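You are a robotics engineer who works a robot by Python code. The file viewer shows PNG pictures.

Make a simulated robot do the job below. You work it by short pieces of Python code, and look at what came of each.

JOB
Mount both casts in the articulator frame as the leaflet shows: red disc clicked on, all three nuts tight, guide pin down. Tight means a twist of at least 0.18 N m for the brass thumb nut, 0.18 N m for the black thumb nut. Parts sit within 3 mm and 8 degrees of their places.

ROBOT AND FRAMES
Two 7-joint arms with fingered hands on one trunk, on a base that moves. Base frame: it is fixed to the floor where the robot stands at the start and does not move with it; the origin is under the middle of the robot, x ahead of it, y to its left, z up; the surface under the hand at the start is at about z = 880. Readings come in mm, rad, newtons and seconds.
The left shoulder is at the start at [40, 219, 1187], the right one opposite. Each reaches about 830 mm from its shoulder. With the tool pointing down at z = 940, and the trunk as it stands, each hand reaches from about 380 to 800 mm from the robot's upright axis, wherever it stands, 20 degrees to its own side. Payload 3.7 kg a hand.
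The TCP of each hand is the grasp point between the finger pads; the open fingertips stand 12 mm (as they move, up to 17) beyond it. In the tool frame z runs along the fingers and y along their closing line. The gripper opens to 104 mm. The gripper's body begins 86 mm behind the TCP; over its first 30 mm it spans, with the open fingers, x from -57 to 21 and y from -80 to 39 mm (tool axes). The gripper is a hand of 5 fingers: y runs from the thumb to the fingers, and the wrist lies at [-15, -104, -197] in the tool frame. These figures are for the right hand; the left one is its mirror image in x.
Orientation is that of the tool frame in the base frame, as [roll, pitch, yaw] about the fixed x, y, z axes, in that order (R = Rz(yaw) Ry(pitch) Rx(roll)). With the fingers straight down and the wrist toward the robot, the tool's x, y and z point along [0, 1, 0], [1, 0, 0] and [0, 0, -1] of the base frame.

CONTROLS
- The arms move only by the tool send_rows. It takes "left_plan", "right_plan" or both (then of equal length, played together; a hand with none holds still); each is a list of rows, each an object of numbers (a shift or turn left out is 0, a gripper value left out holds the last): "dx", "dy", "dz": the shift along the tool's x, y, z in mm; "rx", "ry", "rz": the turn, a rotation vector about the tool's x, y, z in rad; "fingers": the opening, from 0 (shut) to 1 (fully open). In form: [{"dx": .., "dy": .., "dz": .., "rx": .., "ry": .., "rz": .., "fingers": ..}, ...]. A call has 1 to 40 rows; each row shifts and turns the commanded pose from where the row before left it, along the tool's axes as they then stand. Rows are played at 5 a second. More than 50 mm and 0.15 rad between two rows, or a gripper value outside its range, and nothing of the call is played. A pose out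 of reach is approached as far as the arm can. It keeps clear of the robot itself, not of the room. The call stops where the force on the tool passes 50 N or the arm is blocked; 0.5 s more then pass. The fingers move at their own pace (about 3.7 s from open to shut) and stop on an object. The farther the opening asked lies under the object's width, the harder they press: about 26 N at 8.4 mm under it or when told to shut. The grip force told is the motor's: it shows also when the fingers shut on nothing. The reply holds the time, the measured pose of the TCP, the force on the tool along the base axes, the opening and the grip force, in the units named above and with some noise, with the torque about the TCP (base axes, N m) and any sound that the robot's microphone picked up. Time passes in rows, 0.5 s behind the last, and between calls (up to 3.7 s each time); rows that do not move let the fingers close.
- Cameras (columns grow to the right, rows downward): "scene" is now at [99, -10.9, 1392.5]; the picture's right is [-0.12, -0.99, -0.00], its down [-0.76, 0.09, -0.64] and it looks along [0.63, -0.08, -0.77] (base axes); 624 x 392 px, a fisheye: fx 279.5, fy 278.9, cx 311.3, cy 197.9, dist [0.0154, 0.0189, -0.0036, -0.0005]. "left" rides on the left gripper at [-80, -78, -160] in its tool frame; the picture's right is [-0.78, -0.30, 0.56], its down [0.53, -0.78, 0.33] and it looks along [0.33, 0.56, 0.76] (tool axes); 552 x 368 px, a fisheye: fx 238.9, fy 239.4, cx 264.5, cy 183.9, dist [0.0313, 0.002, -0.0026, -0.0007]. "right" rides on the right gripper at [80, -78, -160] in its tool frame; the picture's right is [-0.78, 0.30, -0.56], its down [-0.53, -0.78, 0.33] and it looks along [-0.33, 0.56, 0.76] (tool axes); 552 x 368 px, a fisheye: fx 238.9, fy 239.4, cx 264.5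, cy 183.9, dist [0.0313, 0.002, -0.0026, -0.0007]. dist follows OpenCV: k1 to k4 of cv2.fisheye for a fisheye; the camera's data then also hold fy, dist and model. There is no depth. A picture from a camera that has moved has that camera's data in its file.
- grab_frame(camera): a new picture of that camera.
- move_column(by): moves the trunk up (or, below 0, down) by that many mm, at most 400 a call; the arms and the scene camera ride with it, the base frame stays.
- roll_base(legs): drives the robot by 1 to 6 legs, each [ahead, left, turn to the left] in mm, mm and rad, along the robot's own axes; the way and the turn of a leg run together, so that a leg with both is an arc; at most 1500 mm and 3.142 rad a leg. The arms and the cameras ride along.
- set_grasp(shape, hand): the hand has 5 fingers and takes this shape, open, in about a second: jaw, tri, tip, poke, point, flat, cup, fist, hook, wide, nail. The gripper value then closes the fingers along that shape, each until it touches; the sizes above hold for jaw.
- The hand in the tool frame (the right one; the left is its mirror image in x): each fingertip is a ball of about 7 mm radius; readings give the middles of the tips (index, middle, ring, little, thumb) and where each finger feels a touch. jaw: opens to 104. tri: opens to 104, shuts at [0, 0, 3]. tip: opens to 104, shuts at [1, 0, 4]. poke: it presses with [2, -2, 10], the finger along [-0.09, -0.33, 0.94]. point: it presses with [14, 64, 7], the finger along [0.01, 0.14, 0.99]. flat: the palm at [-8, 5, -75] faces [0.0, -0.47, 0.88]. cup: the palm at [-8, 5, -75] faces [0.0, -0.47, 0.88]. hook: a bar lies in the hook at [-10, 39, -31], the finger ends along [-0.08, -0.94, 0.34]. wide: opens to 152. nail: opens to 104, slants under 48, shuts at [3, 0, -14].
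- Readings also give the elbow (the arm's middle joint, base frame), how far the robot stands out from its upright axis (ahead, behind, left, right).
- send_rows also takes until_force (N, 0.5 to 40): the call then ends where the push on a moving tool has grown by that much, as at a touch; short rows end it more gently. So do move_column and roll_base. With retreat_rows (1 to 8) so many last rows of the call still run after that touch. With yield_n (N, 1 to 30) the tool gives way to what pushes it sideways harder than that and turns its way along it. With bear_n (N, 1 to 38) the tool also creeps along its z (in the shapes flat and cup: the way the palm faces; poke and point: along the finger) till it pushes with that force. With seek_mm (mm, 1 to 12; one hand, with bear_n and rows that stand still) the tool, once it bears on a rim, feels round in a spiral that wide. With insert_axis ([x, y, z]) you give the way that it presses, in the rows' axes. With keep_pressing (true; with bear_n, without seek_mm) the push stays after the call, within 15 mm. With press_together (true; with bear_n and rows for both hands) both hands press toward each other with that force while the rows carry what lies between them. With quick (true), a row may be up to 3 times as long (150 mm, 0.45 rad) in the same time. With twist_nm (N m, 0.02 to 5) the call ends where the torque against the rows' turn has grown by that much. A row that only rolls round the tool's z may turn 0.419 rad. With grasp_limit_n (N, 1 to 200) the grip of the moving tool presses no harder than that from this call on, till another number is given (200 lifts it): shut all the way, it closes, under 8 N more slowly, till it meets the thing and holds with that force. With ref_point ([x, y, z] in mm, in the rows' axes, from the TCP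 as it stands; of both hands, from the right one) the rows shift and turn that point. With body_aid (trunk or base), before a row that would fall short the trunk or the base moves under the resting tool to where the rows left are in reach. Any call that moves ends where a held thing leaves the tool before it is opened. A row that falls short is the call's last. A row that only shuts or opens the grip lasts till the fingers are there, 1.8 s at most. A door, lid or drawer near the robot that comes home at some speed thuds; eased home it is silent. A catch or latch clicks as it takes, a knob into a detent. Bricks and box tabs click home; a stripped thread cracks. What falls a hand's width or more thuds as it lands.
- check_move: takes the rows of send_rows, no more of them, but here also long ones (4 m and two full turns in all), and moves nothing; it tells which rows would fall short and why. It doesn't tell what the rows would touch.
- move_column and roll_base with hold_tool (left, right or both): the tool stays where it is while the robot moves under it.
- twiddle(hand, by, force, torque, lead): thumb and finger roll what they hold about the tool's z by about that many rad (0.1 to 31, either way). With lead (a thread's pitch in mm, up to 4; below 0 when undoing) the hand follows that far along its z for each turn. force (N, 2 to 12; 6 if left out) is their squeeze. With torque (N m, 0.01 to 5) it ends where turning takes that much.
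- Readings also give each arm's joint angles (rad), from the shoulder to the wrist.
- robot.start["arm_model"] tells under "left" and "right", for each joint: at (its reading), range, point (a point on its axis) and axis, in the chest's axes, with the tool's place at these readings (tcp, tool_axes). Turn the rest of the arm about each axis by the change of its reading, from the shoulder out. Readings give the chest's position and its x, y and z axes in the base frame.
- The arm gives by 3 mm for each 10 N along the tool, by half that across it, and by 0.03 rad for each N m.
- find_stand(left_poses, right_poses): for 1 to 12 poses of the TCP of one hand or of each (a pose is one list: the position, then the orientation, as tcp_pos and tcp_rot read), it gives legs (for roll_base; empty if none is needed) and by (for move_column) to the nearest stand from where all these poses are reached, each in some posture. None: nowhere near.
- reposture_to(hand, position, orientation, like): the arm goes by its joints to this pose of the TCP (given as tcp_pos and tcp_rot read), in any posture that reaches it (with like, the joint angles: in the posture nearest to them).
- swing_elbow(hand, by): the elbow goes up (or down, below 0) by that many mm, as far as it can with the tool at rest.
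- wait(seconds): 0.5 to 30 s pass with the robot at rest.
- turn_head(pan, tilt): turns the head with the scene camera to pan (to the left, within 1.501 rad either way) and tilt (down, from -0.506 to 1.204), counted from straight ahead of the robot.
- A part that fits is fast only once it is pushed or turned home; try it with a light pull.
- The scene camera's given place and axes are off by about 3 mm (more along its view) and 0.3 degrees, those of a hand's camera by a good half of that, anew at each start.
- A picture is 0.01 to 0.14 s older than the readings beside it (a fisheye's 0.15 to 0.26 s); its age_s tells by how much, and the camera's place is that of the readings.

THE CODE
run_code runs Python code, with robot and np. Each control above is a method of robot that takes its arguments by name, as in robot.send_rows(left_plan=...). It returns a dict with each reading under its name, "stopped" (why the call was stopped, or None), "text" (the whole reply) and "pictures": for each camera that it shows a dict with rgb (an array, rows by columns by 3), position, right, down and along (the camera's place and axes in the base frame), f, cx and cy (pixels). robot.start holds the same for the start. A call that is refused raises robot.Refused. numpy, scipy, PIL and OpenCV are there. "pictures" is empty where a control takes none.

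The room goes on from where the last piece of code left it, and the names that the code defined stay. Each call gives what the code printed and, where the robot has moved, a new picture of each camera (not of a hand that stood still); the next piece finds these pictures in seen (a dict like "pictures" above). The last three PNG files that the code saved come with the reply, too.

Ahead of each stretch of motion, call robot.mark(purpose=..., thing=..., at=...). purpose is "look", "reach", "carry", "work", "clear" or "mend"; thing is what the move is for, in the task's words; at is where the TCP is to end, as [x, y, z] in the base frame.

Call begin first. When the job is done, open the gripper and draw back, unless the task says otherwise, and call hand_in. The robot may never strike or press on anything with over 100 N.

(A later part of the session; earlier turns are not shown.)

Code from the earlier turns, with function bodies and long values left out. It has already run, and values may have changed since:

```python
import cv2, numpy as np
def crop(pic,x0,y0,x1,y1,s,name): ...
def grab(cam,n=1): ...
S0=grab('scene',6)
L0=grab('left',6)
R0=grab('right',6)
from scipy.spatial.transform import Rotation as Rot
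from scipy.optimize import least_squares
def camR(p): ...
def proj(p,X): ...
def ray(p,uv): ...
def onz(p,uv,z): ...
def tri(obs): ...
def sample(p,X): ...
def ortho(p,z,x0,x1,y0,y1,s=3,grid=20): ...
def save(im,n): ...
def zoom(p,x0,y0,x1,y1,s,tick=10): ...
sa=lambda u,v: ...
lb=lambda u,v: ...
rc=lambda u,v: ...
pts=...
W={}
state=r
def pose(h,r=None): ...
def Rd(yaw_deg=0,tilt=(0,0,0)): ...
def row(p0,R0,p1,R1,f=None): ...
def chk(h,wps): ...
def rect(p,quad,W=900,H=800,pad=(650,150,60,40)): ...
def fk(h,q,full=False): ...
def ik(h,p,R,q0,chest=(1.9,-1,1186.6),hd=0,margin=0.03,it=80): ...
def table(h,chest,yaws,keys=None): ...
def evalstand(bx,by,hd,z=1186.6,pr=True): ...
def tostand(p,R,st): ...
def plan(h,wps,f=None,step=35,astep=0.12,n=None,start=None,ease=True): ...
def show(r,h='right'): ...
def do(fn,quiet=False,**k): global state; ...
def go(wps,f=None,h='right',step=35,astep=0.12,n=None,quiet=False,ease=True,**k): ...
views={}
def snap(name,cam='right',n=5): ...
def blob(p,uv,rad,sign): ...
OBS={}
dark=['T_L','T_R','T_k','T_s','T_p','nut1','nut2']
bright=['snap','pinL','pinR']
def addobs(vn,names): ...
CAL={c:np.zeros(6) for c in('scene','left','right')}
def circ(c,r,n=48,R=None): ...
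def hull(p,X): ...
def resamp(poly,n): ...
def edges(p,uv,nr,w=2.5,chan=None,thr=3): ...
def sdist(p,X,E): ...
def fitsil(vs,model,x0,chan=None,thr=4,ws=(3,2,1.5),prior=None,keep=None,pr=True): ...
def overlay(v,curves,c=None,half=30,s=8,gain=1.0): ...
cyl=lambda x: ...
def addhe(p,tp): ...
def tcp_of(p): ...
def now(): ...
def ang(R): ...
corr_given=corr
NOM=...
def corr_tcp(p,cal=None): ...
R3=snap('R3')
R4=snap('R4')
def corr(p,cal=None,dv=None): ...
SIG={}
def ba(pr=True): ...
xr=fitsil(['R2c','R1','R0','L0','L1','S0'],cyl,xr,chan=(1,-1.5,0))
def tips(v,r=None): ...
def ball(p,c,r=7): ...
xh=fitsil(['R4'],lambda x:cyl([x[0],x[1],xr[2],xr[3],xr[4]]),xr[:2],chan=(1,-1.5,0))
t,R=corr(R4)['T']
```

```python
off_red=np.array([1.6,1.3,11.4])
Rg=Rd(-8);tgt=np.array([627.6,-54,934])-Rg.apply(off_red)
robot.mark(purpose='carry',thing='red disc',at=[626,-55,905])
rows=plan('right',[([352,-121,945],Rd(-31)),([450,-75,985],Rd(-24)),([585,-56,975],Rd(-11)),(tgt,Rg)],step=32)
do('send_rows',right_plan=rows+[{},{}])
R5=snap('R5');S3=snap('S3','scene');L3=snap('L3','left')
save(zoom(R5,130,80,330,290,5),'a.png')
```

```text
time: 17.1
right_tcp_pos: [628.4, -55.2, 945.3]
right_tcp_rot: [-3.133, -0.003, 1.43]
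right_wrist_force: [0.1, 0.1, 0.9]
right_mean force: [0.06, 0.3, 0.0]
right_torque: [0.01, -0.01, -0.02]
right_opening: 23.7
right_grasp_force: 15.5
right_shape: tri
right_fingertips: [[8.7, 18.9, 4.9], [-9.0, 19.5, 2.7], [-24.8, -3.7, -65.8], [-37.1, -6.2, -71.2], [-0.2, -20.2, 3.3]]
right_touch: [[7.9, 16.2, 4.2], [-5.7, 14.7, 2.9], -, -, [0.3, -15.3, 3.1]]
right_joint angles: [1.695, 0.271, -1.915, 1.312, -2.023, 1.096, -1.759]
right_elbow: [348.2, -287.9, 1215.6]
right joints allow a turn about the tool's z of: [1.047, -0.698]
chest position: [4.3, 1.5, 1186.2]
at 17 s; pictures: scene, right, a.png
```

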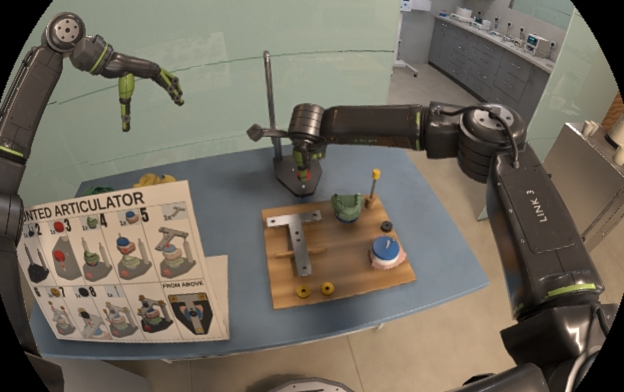

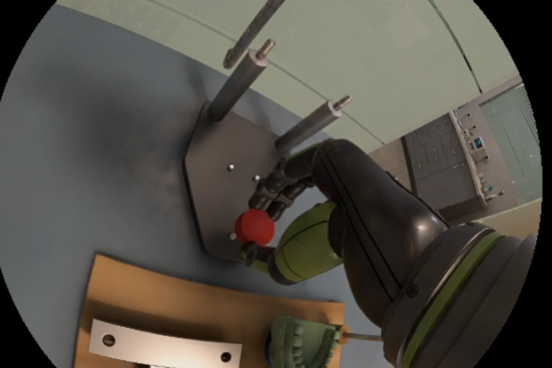

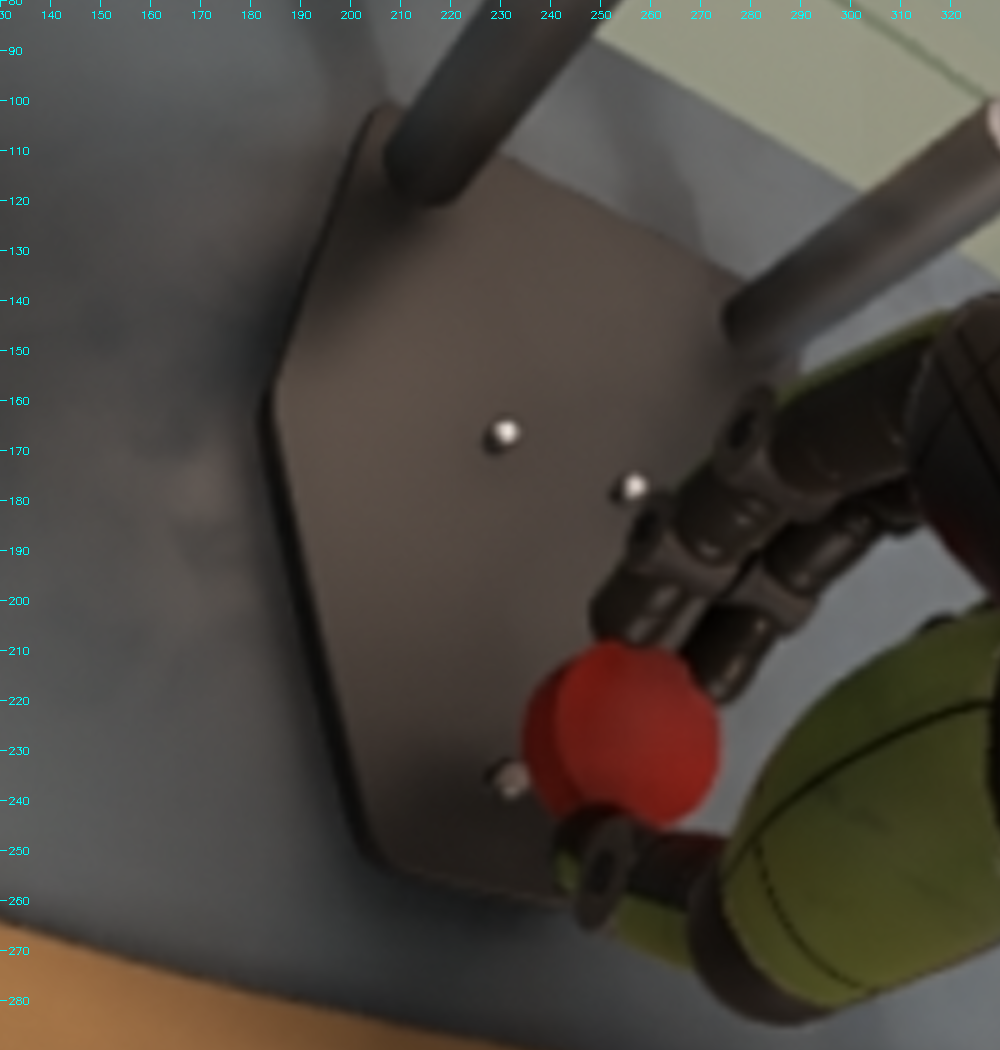

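```python
R5=snap('R5',n=8)
W['pinL']=np.array([694.,-33,902]);W['pinR']=np.array([697.,-65,902])
for k,uv,rad in (('snap',(232,235.7),3),('pinL',(231.2,166.2),2.3),('pinR',(257,177),2.3)):
    OBS[('R5',k)]=blob(R5,uv,rad,1);print(k,OBS[('R5',k)],proj(corr(R5),W[k]))
OBS[('R5','snap')]=np.array([232.1,235.7]);SIG[('R5','snap')]=0.3
addobs('R5',['T_R'])
for v in('L0','R0','R1','L2'):
    addobs(v,['pinL','pinR'])
    for k in bright:SIG[(v,k)]=0.2 if v=='L0' else 0.4
for v in('S0','S1'):SIG[(v,'snap')]=0.3
ba(['snap','pinL','pinR','R5'])
def intool(v,X):
    t,R=corr(views[v])['T'];return t+R.apply(X)
xh=fitsil(['R5'],lambda x:intool('R5',cyl([x[0],x[1],11.4,-0.3,15.6])),[1.6,1.3],chan=(1,-1.5,0))
vs=['R5','L0','L2','R0','S0']
pL=fitsil(vs,cyl,[753,3,894,989,9],thr=3);pR=fitsil(vs,cyl,[760,-92,894,989,9],thr=3)
save(np.vstack([np.hstack([overlay(v,[cyl(q)],half=50,s=5,gain=1.5) for v in vs[:3]]) for q in (pL,pR)]),'a.png')
save(zoom(R5,230,25,370,135,8),'b.png')
save(overlay('R5',[circ(W['snap'],3),intool('R5',cyl([xh[0],xh[1],11.4,-0.3,15.6]))],half=35,s=12,gain=1.7),'c.png')
```

```text
snap [232.84 235.89] [234.1  237.35]
pinL [231.36 166.15] [232.78 170.2 ]
pinR [256.99 177.12] [258.57 180.76]
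scene [ 1.96  0.15  1.03 -0.52  1.5  -1.21] [1.64 1.83 1.88 2.84 2.39 2.4 ]
left [-0.72 -0.1   0.65 -1.79  0.12  0.61] [0.99 0.91 1.19 1.64 1.97 1.73]
right [ 0.36  0.17  0.93  0.9  -1.56  1.69] [0.84 0.78 1.07 1.57 1.41 1.24]
pinL [697.09 -31.4  900.49] [0.99 0.75 1.68]
pinR [699.54 -63.25 900.88] [0.96 0.8  1.63]
snap [627.93 -53.51 899.66] [0.78 0.73 1.51]
R5 [-0.13 -0.29 -0.13 -0.25  0.15 -0.35] chi 0.86
fit [ 1.83 -0.05] n [62] med [np.float64(0.2)]
fit [754.54   6.83 895.86 984.95  10.77] n [64, 59, 62, 56, 54] med [np.float64(0.19), np.float64(0.24), np.float64(0.15), np.float64(0.24), np.float64(0.27)]
fit [764.27 -89.42 894.55 978.46  10.74] n [66, 67, 64, 59, 63] med [np.float64(0.15), np.float64(0.2), np.float64(0.27), np.float64(0.47), np.float64(0.19)]
at 17 s; pictures: a.png, b.png, c.png
```

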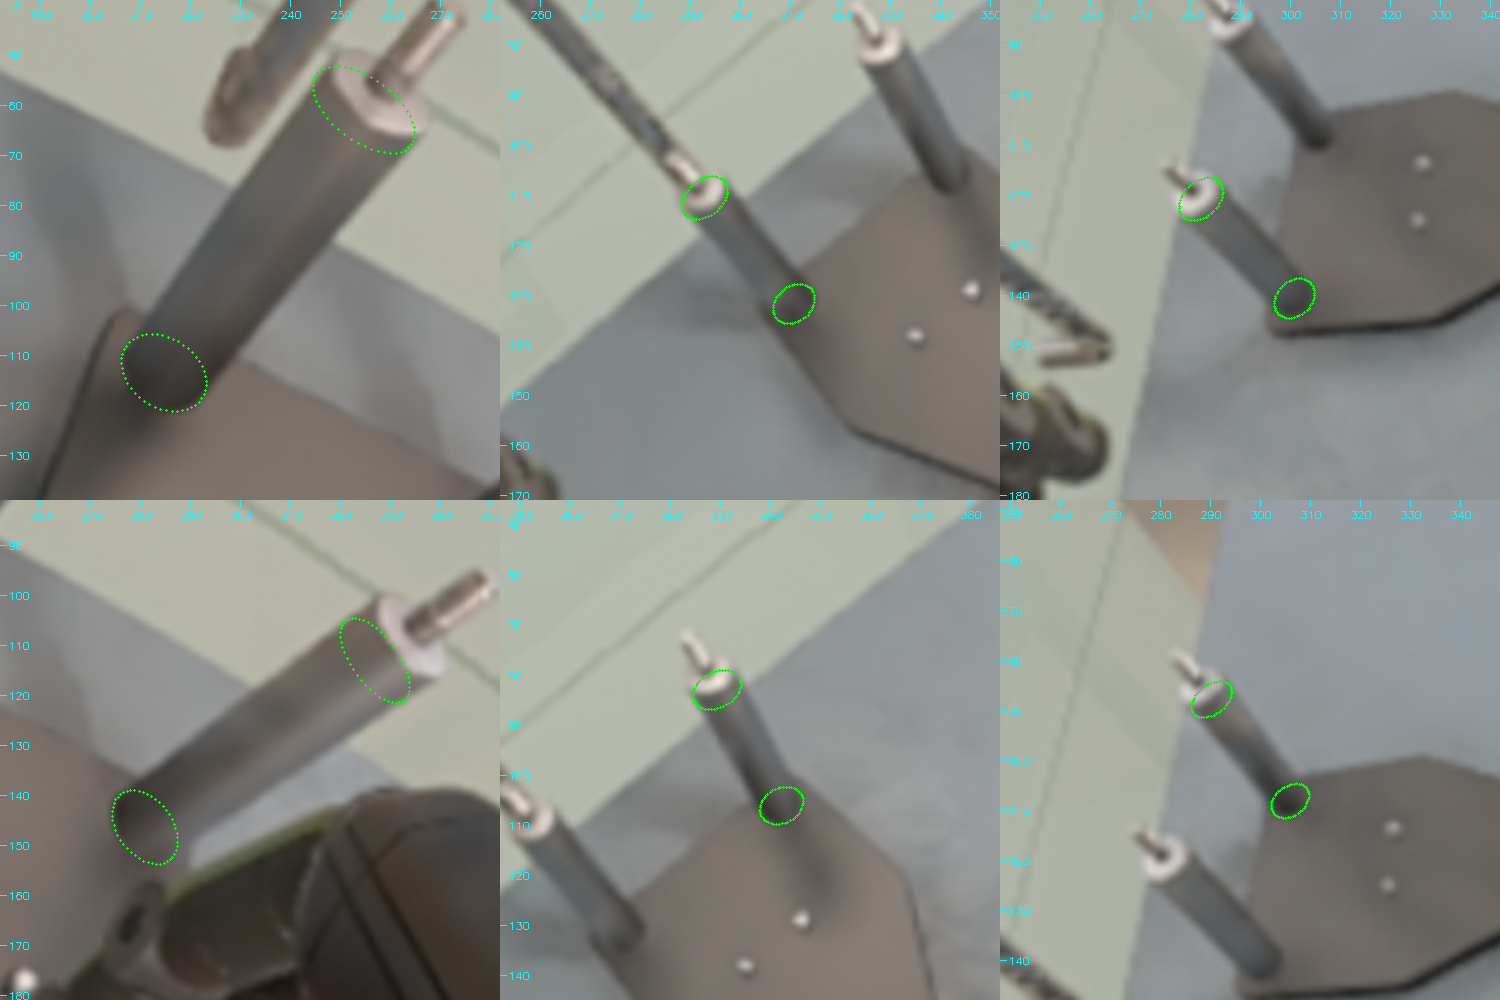

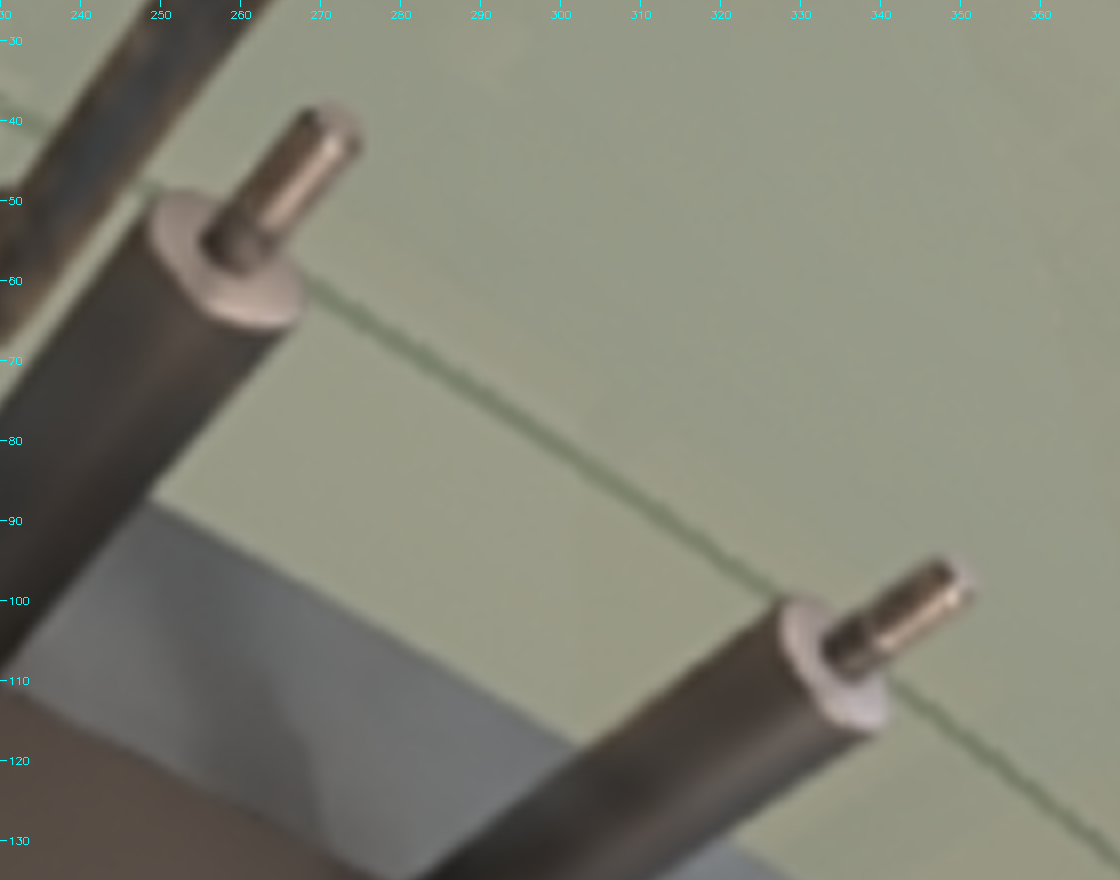

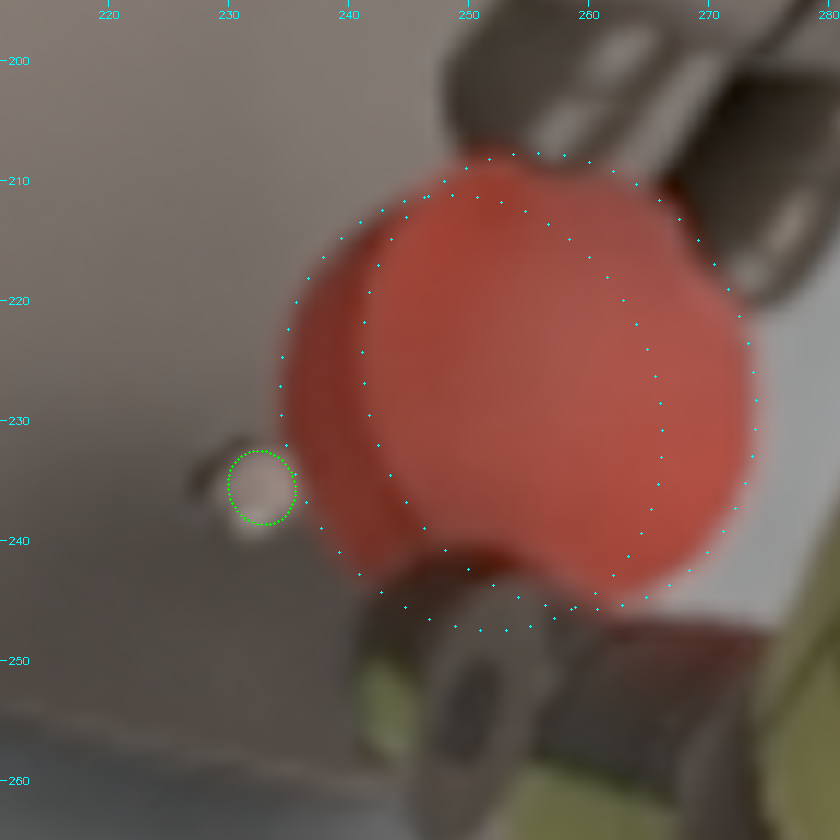

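```python
off_red=np.array([1.8,0.2,11.4])
tgt=np.array([627.8,-53.2,905])-Rg.apply(off_red)
rows=plan('right',[(tgt,Rg)],step=10,start=corr(R5)['T'])
do('send_rows',True,right_plan=rows);print(tgt,pose('right')[0],ang(pose('right')[1]))
rows=plan('right',[(tgt-[0,0,13],Rg)],n=9,ease=False)
do('send_rows',right_plan=rows,until_force=3)
```

```text
[627.35 -54.95 916.4 ] [627.1 -54.9 914.7] [-7.95 -0.38  0.  ]
time: 20.8
right_tcp_pos: [627.3, -53.3, 906.9]
right_tcp_rot: [-3.139, -0.001, 1.43]
right_wrist_force: [-0.6, 0.3, 0.6]
right_torque: [0.01, -0.06, 0.07]
right_opening: 21.9
right_grasp_force: 21.9
right_shape: tri
right_fingertips: [[8.7, 18.9, 4.9], [-10.0, 18.5, 2.9], [-24.8, -3.7, -65.8], [-37.1, -6.2, -71.2], [-0.2, -20.2, 3.3]]
right_touch: [[7.3, 15.0, 4.3], [-7.5, 14.2, 2.9], -, -, [-0.9, -14.8, 3.2]]
right_joint angles: [1.632, 0.253, -1.946, 1.293, -2.091, 1.052, -1.709]
right_elbow: [350.6, -280.2, 1198.9]
right joints allow a turn about the tool's z of: [1.047, -0.698]
chest position: [4.1, 1.7, 1186.2]
heard: snap
stopped in row 9 (right hand): the force on the tool changed by as much as was asked; the commanded pose now lies on the row's line, as far along as the tool got
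at 21 s; pictures: scene, right
```

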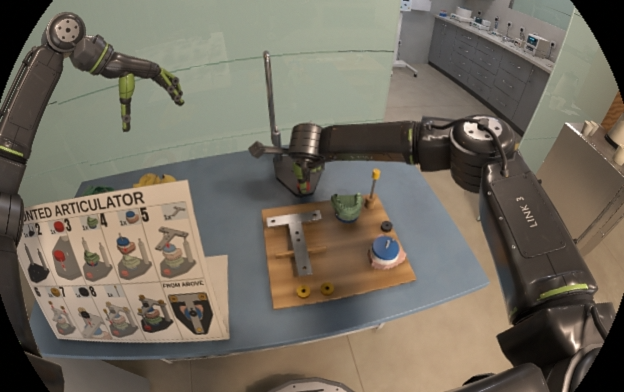

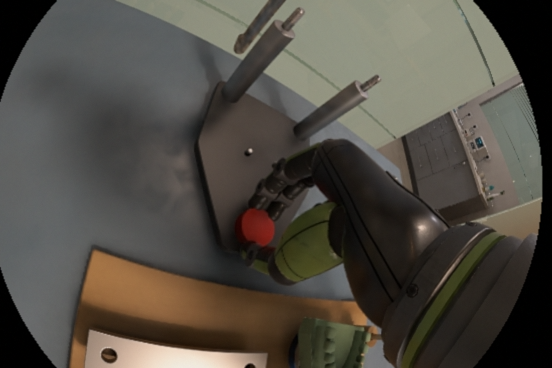

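```python
R6=snap('R6',n=8)
robot.mark(purpose='work',thing='red disc',at=[627,-53,906])
do('send_rows',right_plan=[{'dz':1.0}]*5,until_force=10)
do('send_rows',right_plan=[{'dz':-0.8}]*5+[{},{},{}])
```

```text
time: 22.1
right_tcp_pos: [625.9, -54.0, 905.8]
right_tcp_rot: [3.14, -0.002, 1.434]
right_wrist_force: [-2.6, 1.4, 7.7]
right_torque: [-0.02, -0.03, 0.01]
right_opening: 22.1
right_grasp_force: 21.7
right_shape: tri
right_fingertips: [[8.7, 18.9, 4.9], [-10.0, 18.5, 2.9], [-24.8, -3.7, -65.8], [-37.1, -6.2, -71.2], [-0.2, -20.2, 3.3]]
right_touch: [[8.5, 14.7, 3.3], [-6.9, 13.6, 2.8], -, -, [0.5, -15.0, 2.6]]
right_joint angles: [1.628, 0.253, -1.946, 1.292, -2.096, 1.047, -1.707]
right_elbow: [355.7, -281.8, 1196.4]
right joints allow a turn about the tool's z of: [1.047, -0.698]
chest position: [2.0, 1.6, 1186.0]
time: 23.8
right_tcp_pos: [625.9, -54.0, 906.2]
right_tcp_rot: [-3.14, -0.001, 1.433]
right_wrist_force: [-0.4, 2.7, 3.1]
right_mean force: [-1.35, 1.4, 2.74]
right_torque: [0.0, -0.04, 0.05]
right_opening: 21.5
right_grasp_force: 21.8
right_shape: tri
right_fingertips: [[8.7, 18.9, 4.9], [-10.0, 18.5, 2.9], [-24.8, -3.7, -65.8], [-37.1, -6.2, -71.2], [-0.2, -20.2, 3.3]]
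right_touch: [[8.3, 15.1, 3.4], [-6.7, 14.4, 2.8], -, -, [0.0, -15.3, 3.4]]
right_joint angles: [1.63, 0.255, -1.946, 1.295, -2.093, 1.051, -1.709]
right_elbow: [353.4, -283.3, 1198.3]
right joints allow a turn about the tool's z of: [1.047, -0.698]
chest position: [2.5, 1.5, 1186.0]
at 24 s; pictures: scene
```

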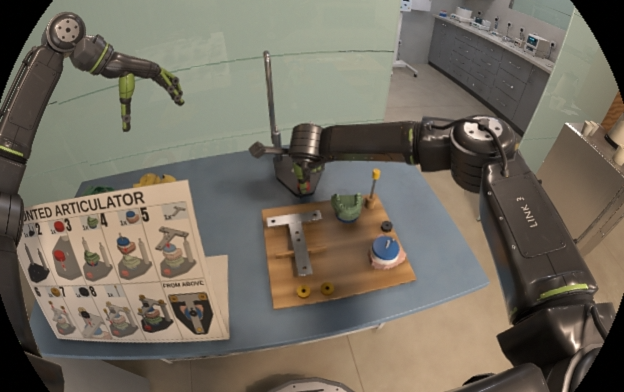

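```python
do('send_rows',right_plan=[{'dz':-1.0}]*4+[{},{},{}])
```

```text
time: 25.3
right_tcp_pos: [627.8, -55.5, 907.8]
right_tcp_rot: [-3.138, 0.001, 1.431]
right_wrist_force: [-0.3, 1.7, -4.1]
right_mean force: [-0.3, 1.36, -3.03]
right_torque: [0.03, -0.02, 0.02]
right_opening: 21.2
right_grasp_force: 22.0
right_shape: tri
right_fingertips: [[8.7, 18.9, 4.9], [-10.0, 18.5, 2.9], [-24.8, -3.7, -65.8], [-37.1, -6.2, -71.2], [-0.2, -20.2, 3.3]]
right_touch: [[7.7, 14.9, 4.1], [-7.0, 13.4, 3.1], -, -, [0.6, -14.6, 2.9]]
right_joint angles: [1.634, 0.255, -1.944, 1.299, -2.091, 1.056, -1.709]
right_elbow: [350.1, -282.4, 1200.4]
right joints allow a turn about the tool's z of: [1.047, -0.698]
chest position: [3.2, 1.3, 1186.4]
at 25 s; pictures: scene
```

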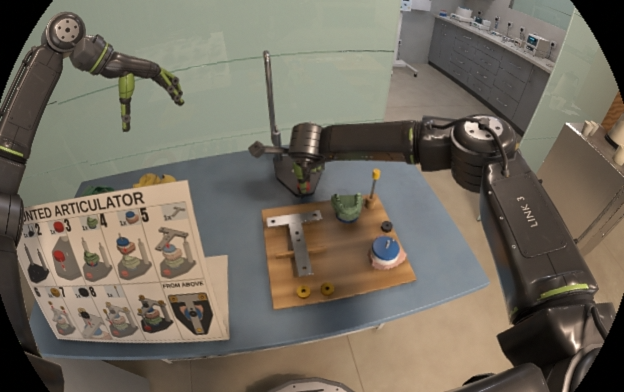

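```python
def persp(v,c,halfmm=55,px=500,gain=1.5,curves=()):
    p=corr(views[v]) if isinstance(v,str) else v
    c=np.array(c,float);d=c-p['position'];D=np.linalg.norm(d);d/=D
    a=np.cross(d,[0,0,1.]);a/=np.linalg.norm(a);b=np.cross(d,a);t=(np.arange(px)-px/2)*2*halfmm/px
    q=dict(p);q['rgbf']=(255*(np.clip(p['rgbf'],0,255)/255)**(1/gain)).astype(np.float32)
    im=np.ascontiguousarray(sample(q,c+t[None,:,None]*a+t[:,None,None]*b))
    cols=[(255,0,0),(0,255,255),(255,0,255),(255,255,0),(0,255,0)]
    for i,X in enumerate(curves):
        Y=np.atleast_2d(X)-p['position'];Y=Y*D/(Y@d)[:,None]
        for u,w in zip(Y@a*px/2/halfmm+px/2,Y@b*px/2/halfmm+px/2):cv2.circle(im,(int(round(u)),int(round(w))),1,cols[i%5],-1)
    if isinstance(v,str):cv2.putText(im,v,(5,18),0,0.6,(255,255,255),1)
    return im
def unpersp(v,c,uv,halfmm=55,px=500):
    p=corr(views[v]);c=np.array(c,float);d=c-p['position'];d/=np.linalg.norm(d)
    a=np.cross(d,[0,0,1.]);a/=np.linalg.norm(a);b=np.cross(d,a)
    return proj(p,c+(a*(uv[0]%px-px/2)+b*(uv[1]%px-px/2))*2*halfmm/px)
def sheet(vs,c,n=3,**k):
    ims=[persp(v,c,**k) for v in vs]
    while len(ims)%n:ims.append(ims[0]*0)
    return np.vstack([np.hstack(ims[i:i+n]) for i in range(0,len(ims),n)])
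cg=[530,-135,915]
gv=['R2c','R1','R5','L0','R0','S0']
save(sheet(gv,cg),'a.png')
```

```text
at 25 s; pictures: a.png
```

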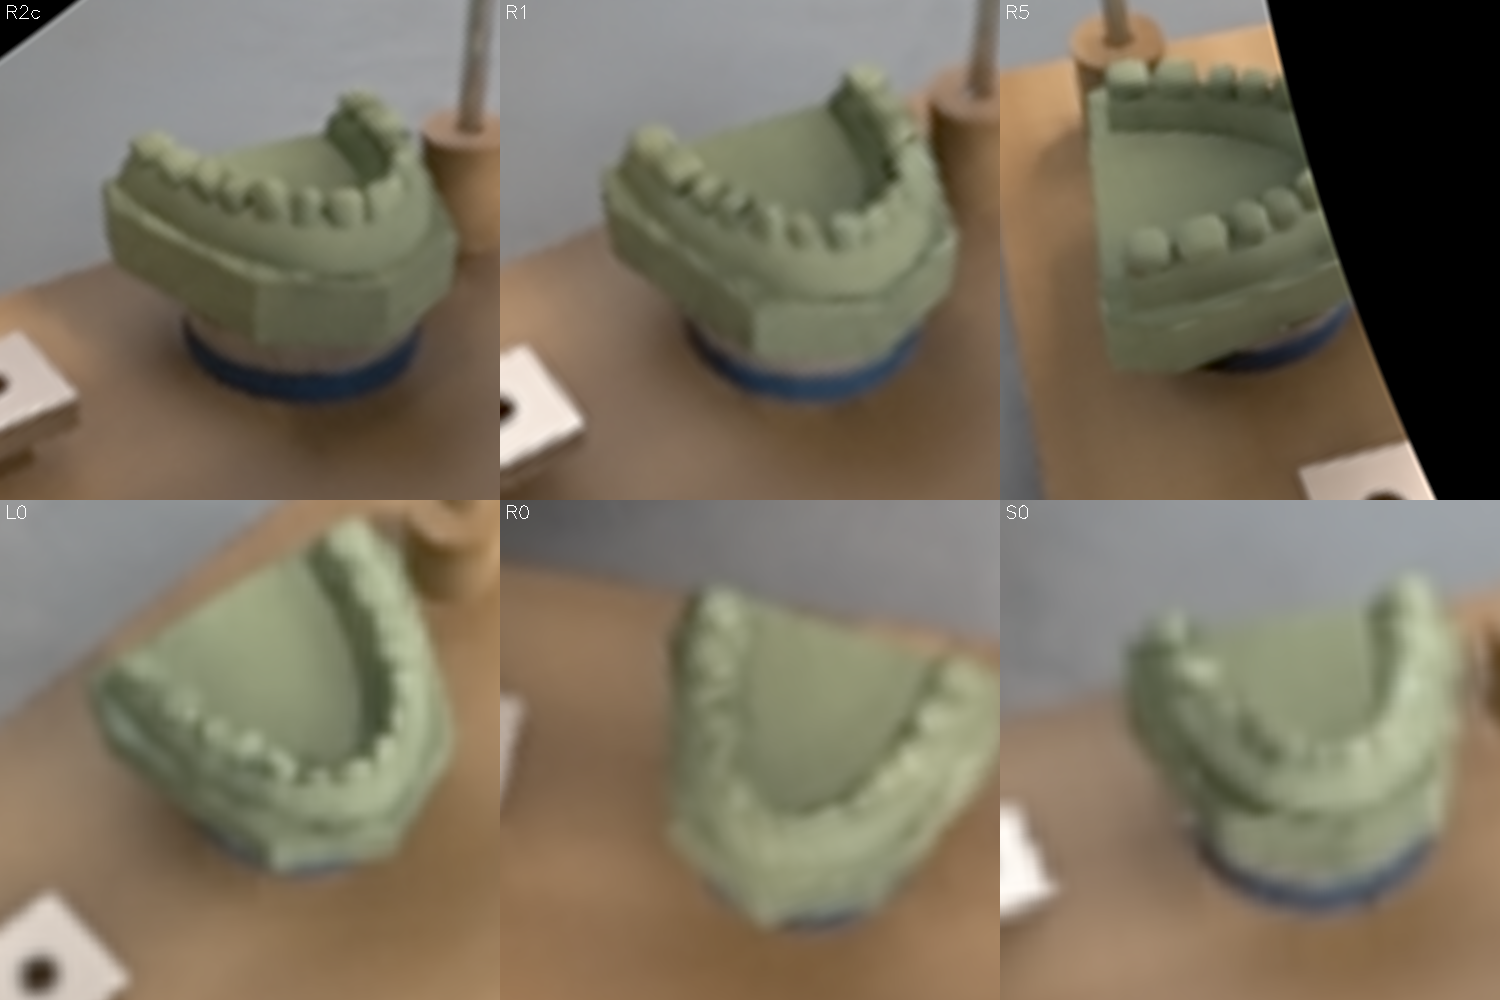

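```python
def trip(c,obs,**k):
    return tri([(corr(views[v]),unpersp(v,c,uv,**k)) for v,uv in obs.items()])
for k,o in {'BL':dict(R2c=(105,184),R1=(603,174),R5=(1103,318),L0=(92,688)),'BR':dict(R5=(1093,95),L0=(362,516)),
 'A':dict(R2c=(258,282),R1=(753,305),L0=(272,843)),'Ab':dict(R2c=(257,340),R1=(752,350),L0=(270,866)),
 'B':dict(R2c=(387,286),R1=(875,305),L0=(397,830)),'C':dict(R2c=(457,237),R1=(957,238),L0=(452,730)),
 'molL':dict(R2c=(152,140),R1=(652,137),R5=(1148,243),L0=(135,665),R0=(718,607)),'molR':dict(R2c=(357,99),R1=(863,74),R5=(1128,70),L0=(343,537),R0=(957,680))}.items():
    print(k,*trip(cg,o))
def fitcurves(vs,model,x0,ws=(3,2,1.5),prior=None,thr=3,pr=True):
    # model(x,i)-> list of (polyline3d, chan or None); chan: colour falls to the right-hand normal
    x=np.array(x0,float);ps=[corr(views[v]) if isinstance(v,str) else v for v in vs]
    def pn(p,X):
        uv=proj(p,X);d=np.gradient(uv,axis=0);d/=np.linalg.norm(d,axis=1)[:,None]+1e-9
        return uv,np.stack([d[:,1],-d[:,0]],1)
    for w in ws:
        D=[]
        for i,p in enumerate(ps):
            Di=[]
            for X,ch in model(x,i):
                uv,nr=pn(p,X);E=[edges(p,uv[j:j+1],nr[j:j+1],w,ch,thr) for j in range(len(uv))]
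                ok=np.array([len(e)>0 for e in E]);Di.append((ok,np.vstack(E),nr[ok]))
            D.append(Di)
        def fi(x,i):return np.concatenate([((proj(ps[i],X)[ok]-E)*n).sum(1) for (X,ch),(ok,E,n) in zip(model(x,i),D[i])])
        def f(x):
            r=[fi(x,i)/0.25 for i in range(len(ps))]
            if prior is not None:r.append((x-np.array(x0))/np.array(prior))
            return np.concatenate(r)
        x=least_squares(f,x,loss='cauchy').x
    if pr:print('fit',x,'n',[len(fi(x,i)) for i in range(len(ps))],'med',[float(np.median(abs(fi(x,i))).round(2)) for i in range(len(ps))])
    return x
def arc(c,r,a0,a1,n=24):
    a=np.radians(np.linspace(a0,a1,n));return np.asarray(c,float)+np.stack([r*np.cos(a),r*np.sin(a),0*a],1)
def seg(a,b,n=14,m=0.12):
    t=np.linspace(m,1-m,n)[:,None];return np.asarray(a,float)*(1-t)+np.asarray(b,float)*t
def azi(v,c):
    d=views[v]['position']-np.array(c);return np.degrees(np.arctan2(d[1],d[0]))
vs=['R2c','R1','S0','R5','L2']
sp={'R2c':(-85,85),'R1':(-70,70),'S0':(-65,65),'R5':(-15,50),'L2':(-30,60)}
def mplate(x,i):
    a=azi(vs[i],cg);return [(arc([x[0],x[1],x[2]],x[3],a+sp[vs[i]][0],a+sp[vs[i]][1]),None)]
xp=fitcurves(vs,mplate,[531,-139,889,26],ws=(3,2,1.5,1.2))
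save(sheet(gv,cg,curves=[circ(xp[:3],xp[3])]),'a.png')
```

```text
BL [ 562.5  -115.4   921.44] [array([0.1, 0.2]), array([0.3, 0. ]), array([-1.6,  1.2]), array([-0.3, -0.9])]
BR [ 558.66 -189.29  919.3 ] [array([ 0.3, -0.3]), array([0. , 0.3])]
A [ 507.61 -123.69  922.59] [array([-0.3, -0.2]), array([0.3, 0.2]), array([-0.,  0.])]
Ab [ 507.71 -123.48  908.8 ] [array([-0.2, -0.5]), array([0.1, 0.4]), array([ 0. , -0.1])]
B [ 494.39 -145.84  922.55] [array([-0. , -0.6]), array([0.6, 1. ]), array([-0.6, -0. ])]
C [ 504.95 -171.76  921.06] [array([ 0.1, -0.4]), array([-0.5,  0.3]), array([ 0.2, -0.2])]
molL [ 552.76 -122.61  935.35] [array([-0.1, -0.3]), array([-0.5, -0.1]), array([-0.2,  0.3]), array([0.5, 0.3]), array([ 0.4, -0.2])]
molR [ 549.88 -176.2   934.89] [array([ 0.7, -0. ]), array([-0. ,  0.4]), array([-0.7,  0. ]), array([0.2, 0.7]), array([ 0.6, -0.8])]
fit [ 546.95 -151.05  879.09   30.78] n [14, 13, 21, 14, 9] med [0.38, 0.52, 0.16, 0.5, 0.37]
at 25 s; pictures: a.png
```

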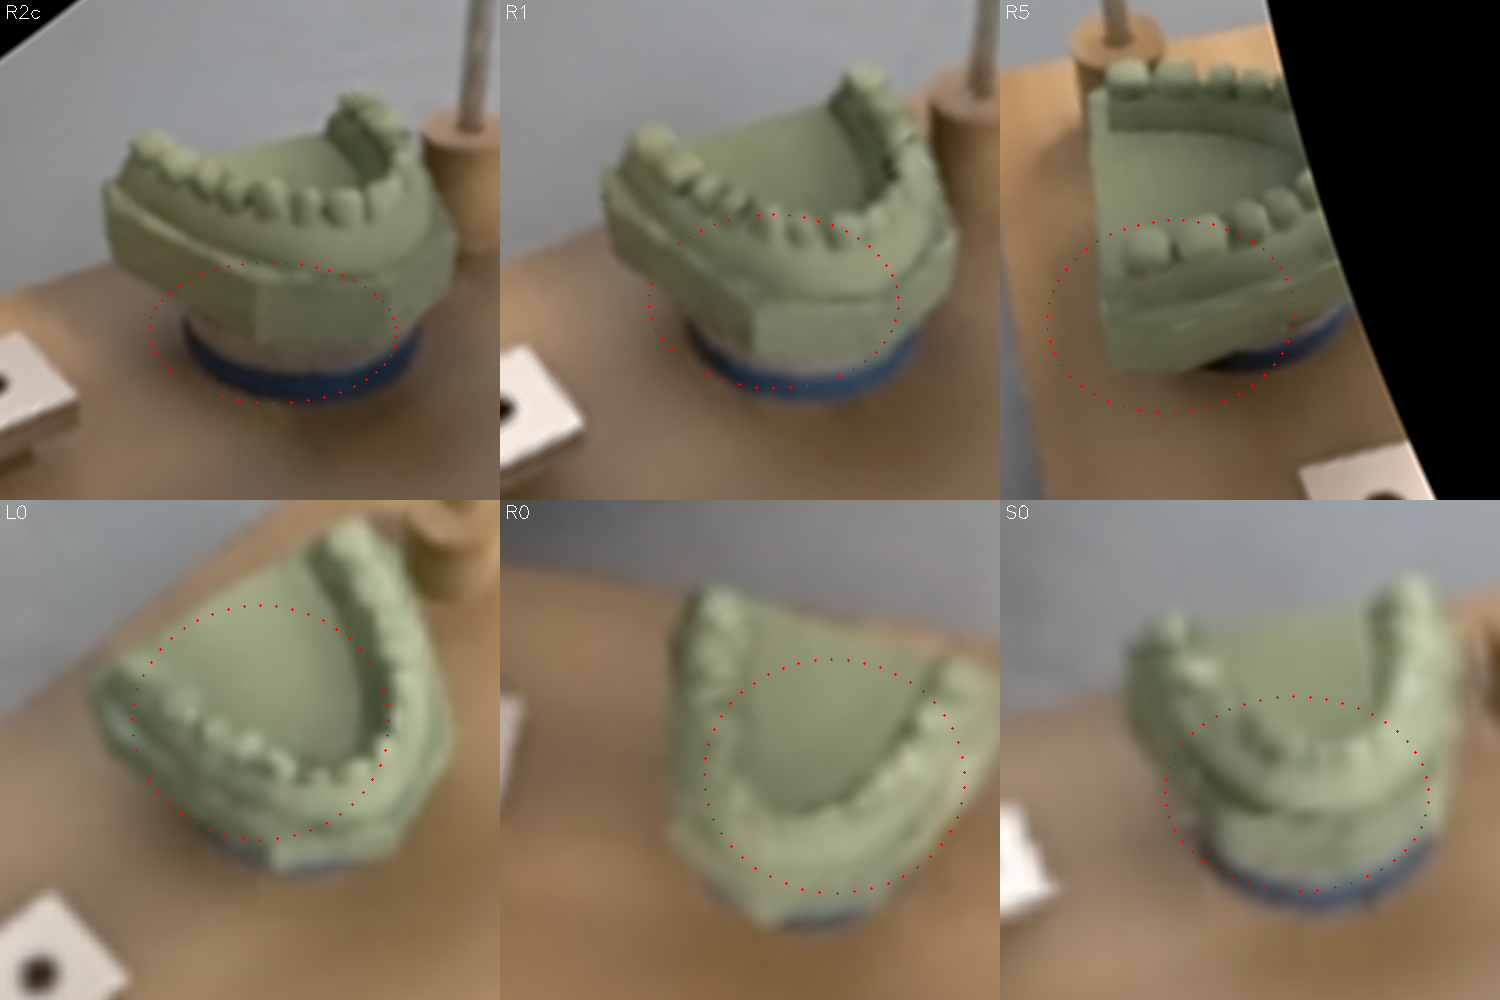

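```python
def Tz(x,y,z,yaw):
    R=Rot.from_euler('z',yaw,degrees=True);return lambda X:R.apply(np.asarray(X,float))+[x,y,z]
def pent(s,z):
    b,wb,xm,wm,xf=s[:5];return np.array([[b,wb,z],[xm,wm,z],[xf,0,z],[xm,-wm,z],[b,-wb,z]])
def loop(Pp,n=10):return np.vstack([seg(Pp[i],Pp[(i+1)%len(Pp)],n,0) for i in range(len(Pp))])
xp=fitcurves(vs,mplate,[528,-149,888.5,26],ws=(2,1.5,1.2),prior=[5,5,0.3,0.3])
vs2=['R2c','R1','L0','R0','R5','S0','L2']
def mcast(x,i):
    T=Tz(x[0],x[1],0,x[2]);s=x[3:8];U=T(pent(s,x[9]));Lo=T(pent(s,x[8]));v=vs2[i]
    o=[seg(U[4],U[0],14,0.3 if v not in('R5','L2') else 0.1)]
    if v in('R2c','R1'):o+=[seg(U[0],Lo[0],5,.25),seg(U[1],Lo[1],5,.25),seg(U[3],Lo[3],5,.25),seg(Lo[0],Lo[0]*.55+Lo[1]*.45,6)]
    if v=='L0':o+=[seg(U[3],U[3]*.5+U[4]*.5,8),seg(Lo[0],Lo[1]*.5+Lo[0]*.5,8),seg(U[2],U[3],8,.2)]
    if v=='R5':o+=[seg(U[0],Lo[0],5,.25),seg(Lo[0],Lo[0]*.65+Lo[1]*.35,6)]
    if v=='R0':o+=[seg(U[1],U[1]*.5+U[0]*.5,8),seg(Lo[3],Lo[4],10),seg(U[1],U[2],6,.2)]
    return [(c,None) for c in o]
xg=fitcurves(vs2,mcast,[xp[0],xp[1],-3.2,32,37.5,-21.5,24,-33,908.5,922],ws=(2.5,2,1.5),prior=[0.01,3,3,3,3,3,3,3,1,1])
T=Tz(xg[0],xg[1],0,xg[2])
save(sheet(gv,[527,-149,912],curves=[circ(xp[:3],xp[3]),T(loop(pent(xg[3:8],xg[9]))),T(loop(pent(xg[3:8],xg[8])))]),'a.png')
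```

```text
fit [ 529.97 -148.84  888.63   27.78] n [24, 23, 19, 24, 20] med [0.12, 0.14, 0.04, 0.04, 0.08]
fit [ 529.97 -150.79   -3.5    31.59   38.09  -20.87   24.47  -30.62  904.45  922.26] n [31, 30, 34, 34, 20, 14, 13] med [0.1, 0.06, 0.13, 0.33, 0.15, 0.11, 0.25]
at 25 s; pictures: a.png
```

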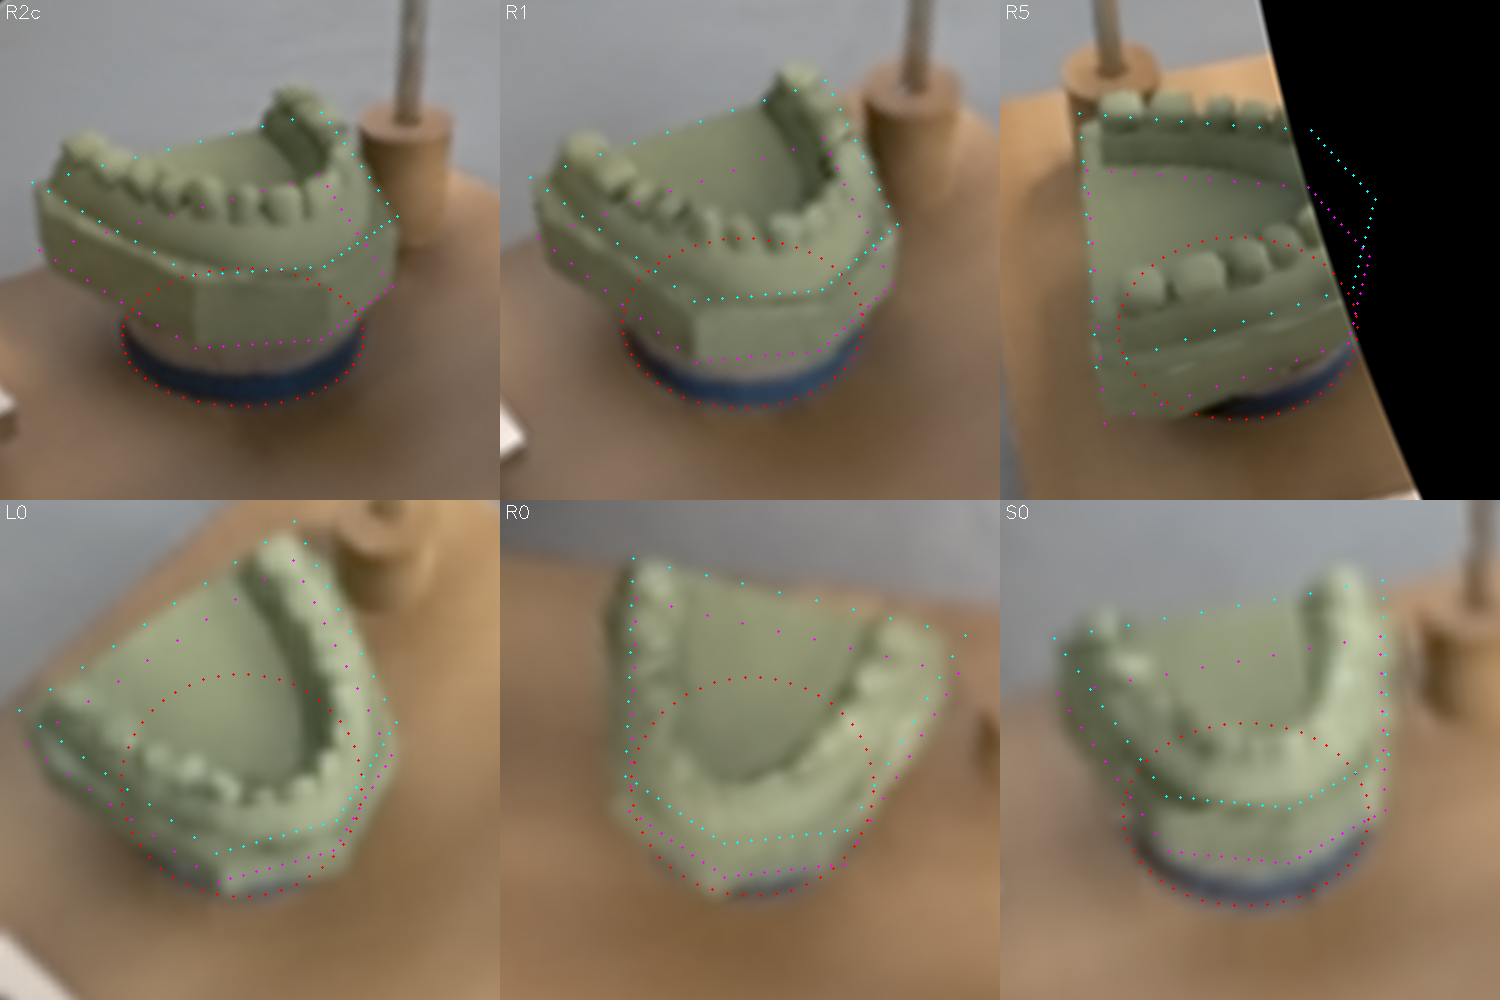

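```python
xpin=fitsil(['R2c','R1','R0','L0','S0','L2'],cyl,[546,-208,986,1005,8],chan=(1,0,-1))
L4=snap('L4','left',8);S4=snap('S4','scene',8)
t,R=pose('right')
tp=t+R.apply(np.array(state['right_fingertips']))
gx=np.vstack([seg([x,20,0],[x,20,-120],13,0) for x in(-58,0,24)]);gy=np.vstack([seg([12,y,0],[12,y,-120],13,0) for y in(-40,0,40,60)])
save(np.hstack([persp('S4',t+[0,0,60],100,750,1.7,[t+R.apply(gx),tp]),persp('L4',t+[0,0,60],100,750,1.9,[t+R.apply(gy),tp])]),'a.png')
t,R=views['R0']['tcp']
save(np.hstack([persp('S0',t+[0,0,60],100,750,1.9,[t+R.apply(gx),t+R.apply(gy)]),persp('S4',pose('left')[0]+[0,0,60],100,750,1.9,[pose('left')[0]+pose('left')[1].apply(gy*[-1,1,1])])]),'b.png')
```

```text
fit [ 547.36 -209.38  986.05 1003.65    7.47] n [70, 70, 70, 70, 70, 70] med [np.float64(0.38), np.float64(0.19), np.float64(0.21), np.float64(0.13), np.float64(0.18), np.float64(0.2)]
at 25 s; pictures: a.png, b.png
```

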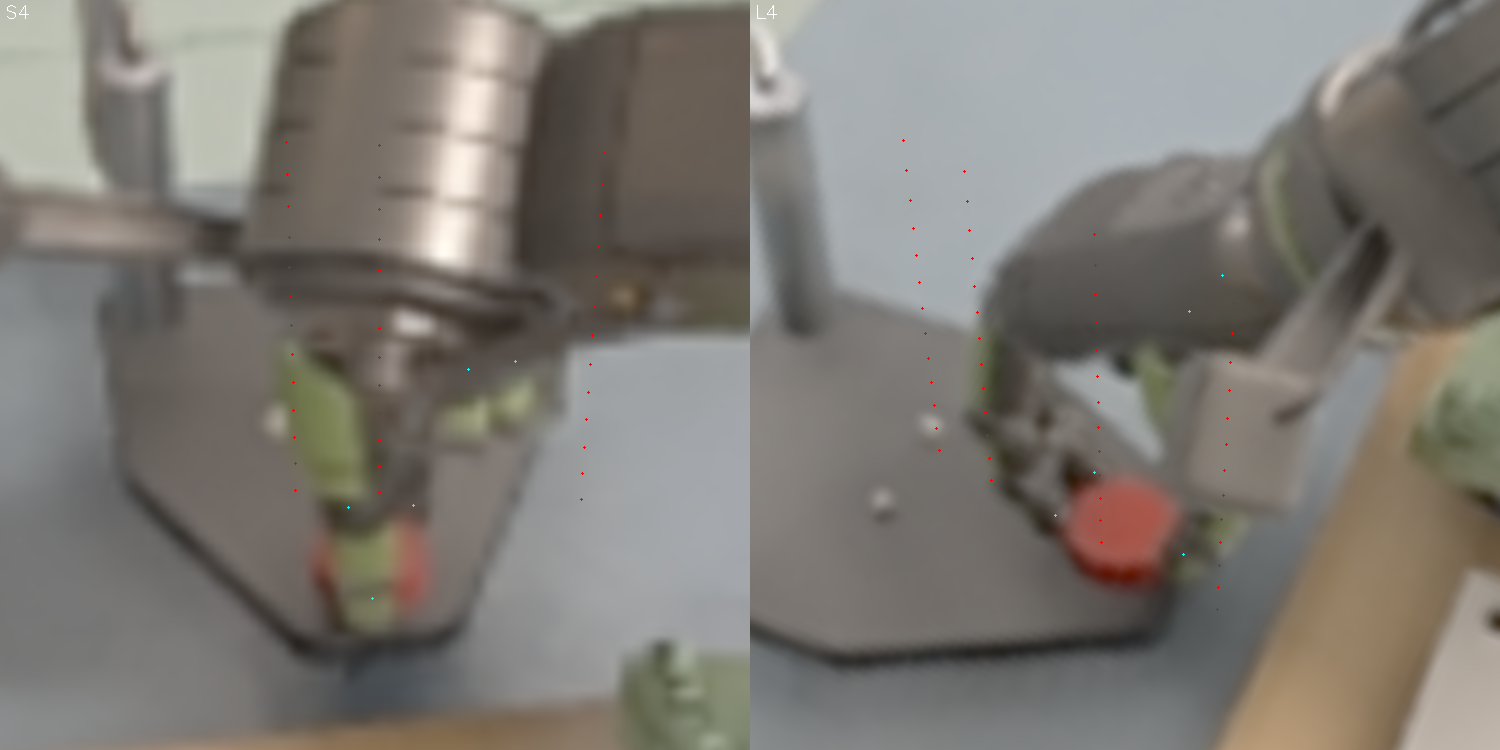

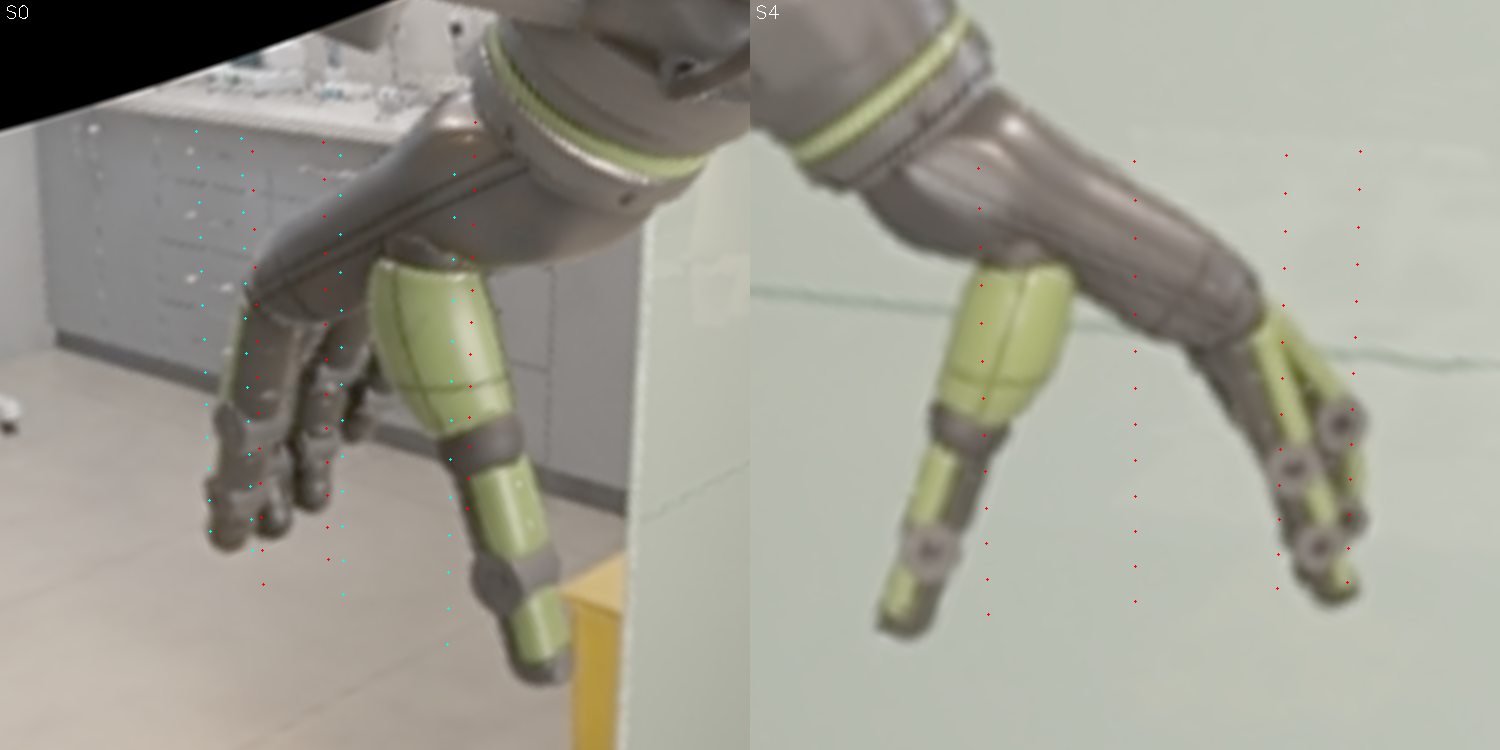

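```python
lean=Rot.from_euler('y',-16,degrees=True)
Rc=Rd(-3.3)*lean
gc=np.array([528,-148.6,915.3])-Rc.apply([0,0,3.5]);pre=gc-Rc.apply([0,0,48])
print(gc,pre,chk('right',[([620,-60,960],Rd(-7)),(pre,Rc),(gc,Rc),([696,-47,960],Rd(5)*lean),([696,-47,922],Rd(5)*lean)])['text'])
robot.mark(purpose='clear',thing='red disc',at=[626,-56,945])
do('send_rows',True,right_plan=[{'dz':1.0,'fingers':38/104},{'fingers':38/104}])
robot.mark(purpose='reach',thing='lower cast',at=[float(a) for a in gc])
rows=plan('right',[([626,-56,940],Rd(-8)),([580,-95,978],Rd(-5)*Rot.from_euler('y',-9,degrees=True)),(pre,Rc)],f=84/104,step=22)
do('send_rows',right_plan=rows+[{},{}])
```

```text
[ 528.06 -147.64  918.66] [ 528.82 -134.43  964.8 ] every row is in reach
right fingertips at the last pose, as now bent (base frame): [[713.0, -38.0, 919.0], [714.0, -56.0, 925.0], [691.0, -53.0, 995.0], [690.0, -64.0, 1003.0], [675.0, -50.0, 922.0]]
time: 28.9
right_tcp_pos: [527.5, -133.8, 962.7]
right_tcp_rot: [3.139, 0.279, 1.505]
right_wrist_force: [-0.1, 0.5, 0.8]
right_mean force: [-0.13, -0.09, 0.01]
right_torque: [-0.01, 0.02, 0.01]
right_opening: 84.1
right_grasp_force: 0.1
right_shape: tri
right_fingertips: [[9.1, 49.5, 4.8], [-8.7, 49.6, 3.7], [-24.7, -7.2, -55.8], [-35.5, -7.4, -61.8], [-0.4, -50.0, 3.5]]
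right_joint angles: [1.857, 0.463, -2.025, 1.824, -2.107, 1.361, -1.686]
right_elbow: [322.9, -344.3, 1262.4]
right joints allow a turn about the tool's z of: [2.269, -0.873]
chest position: [3.5, 1.7, 1186.1]
at 29 s; pictures: scene, right
```

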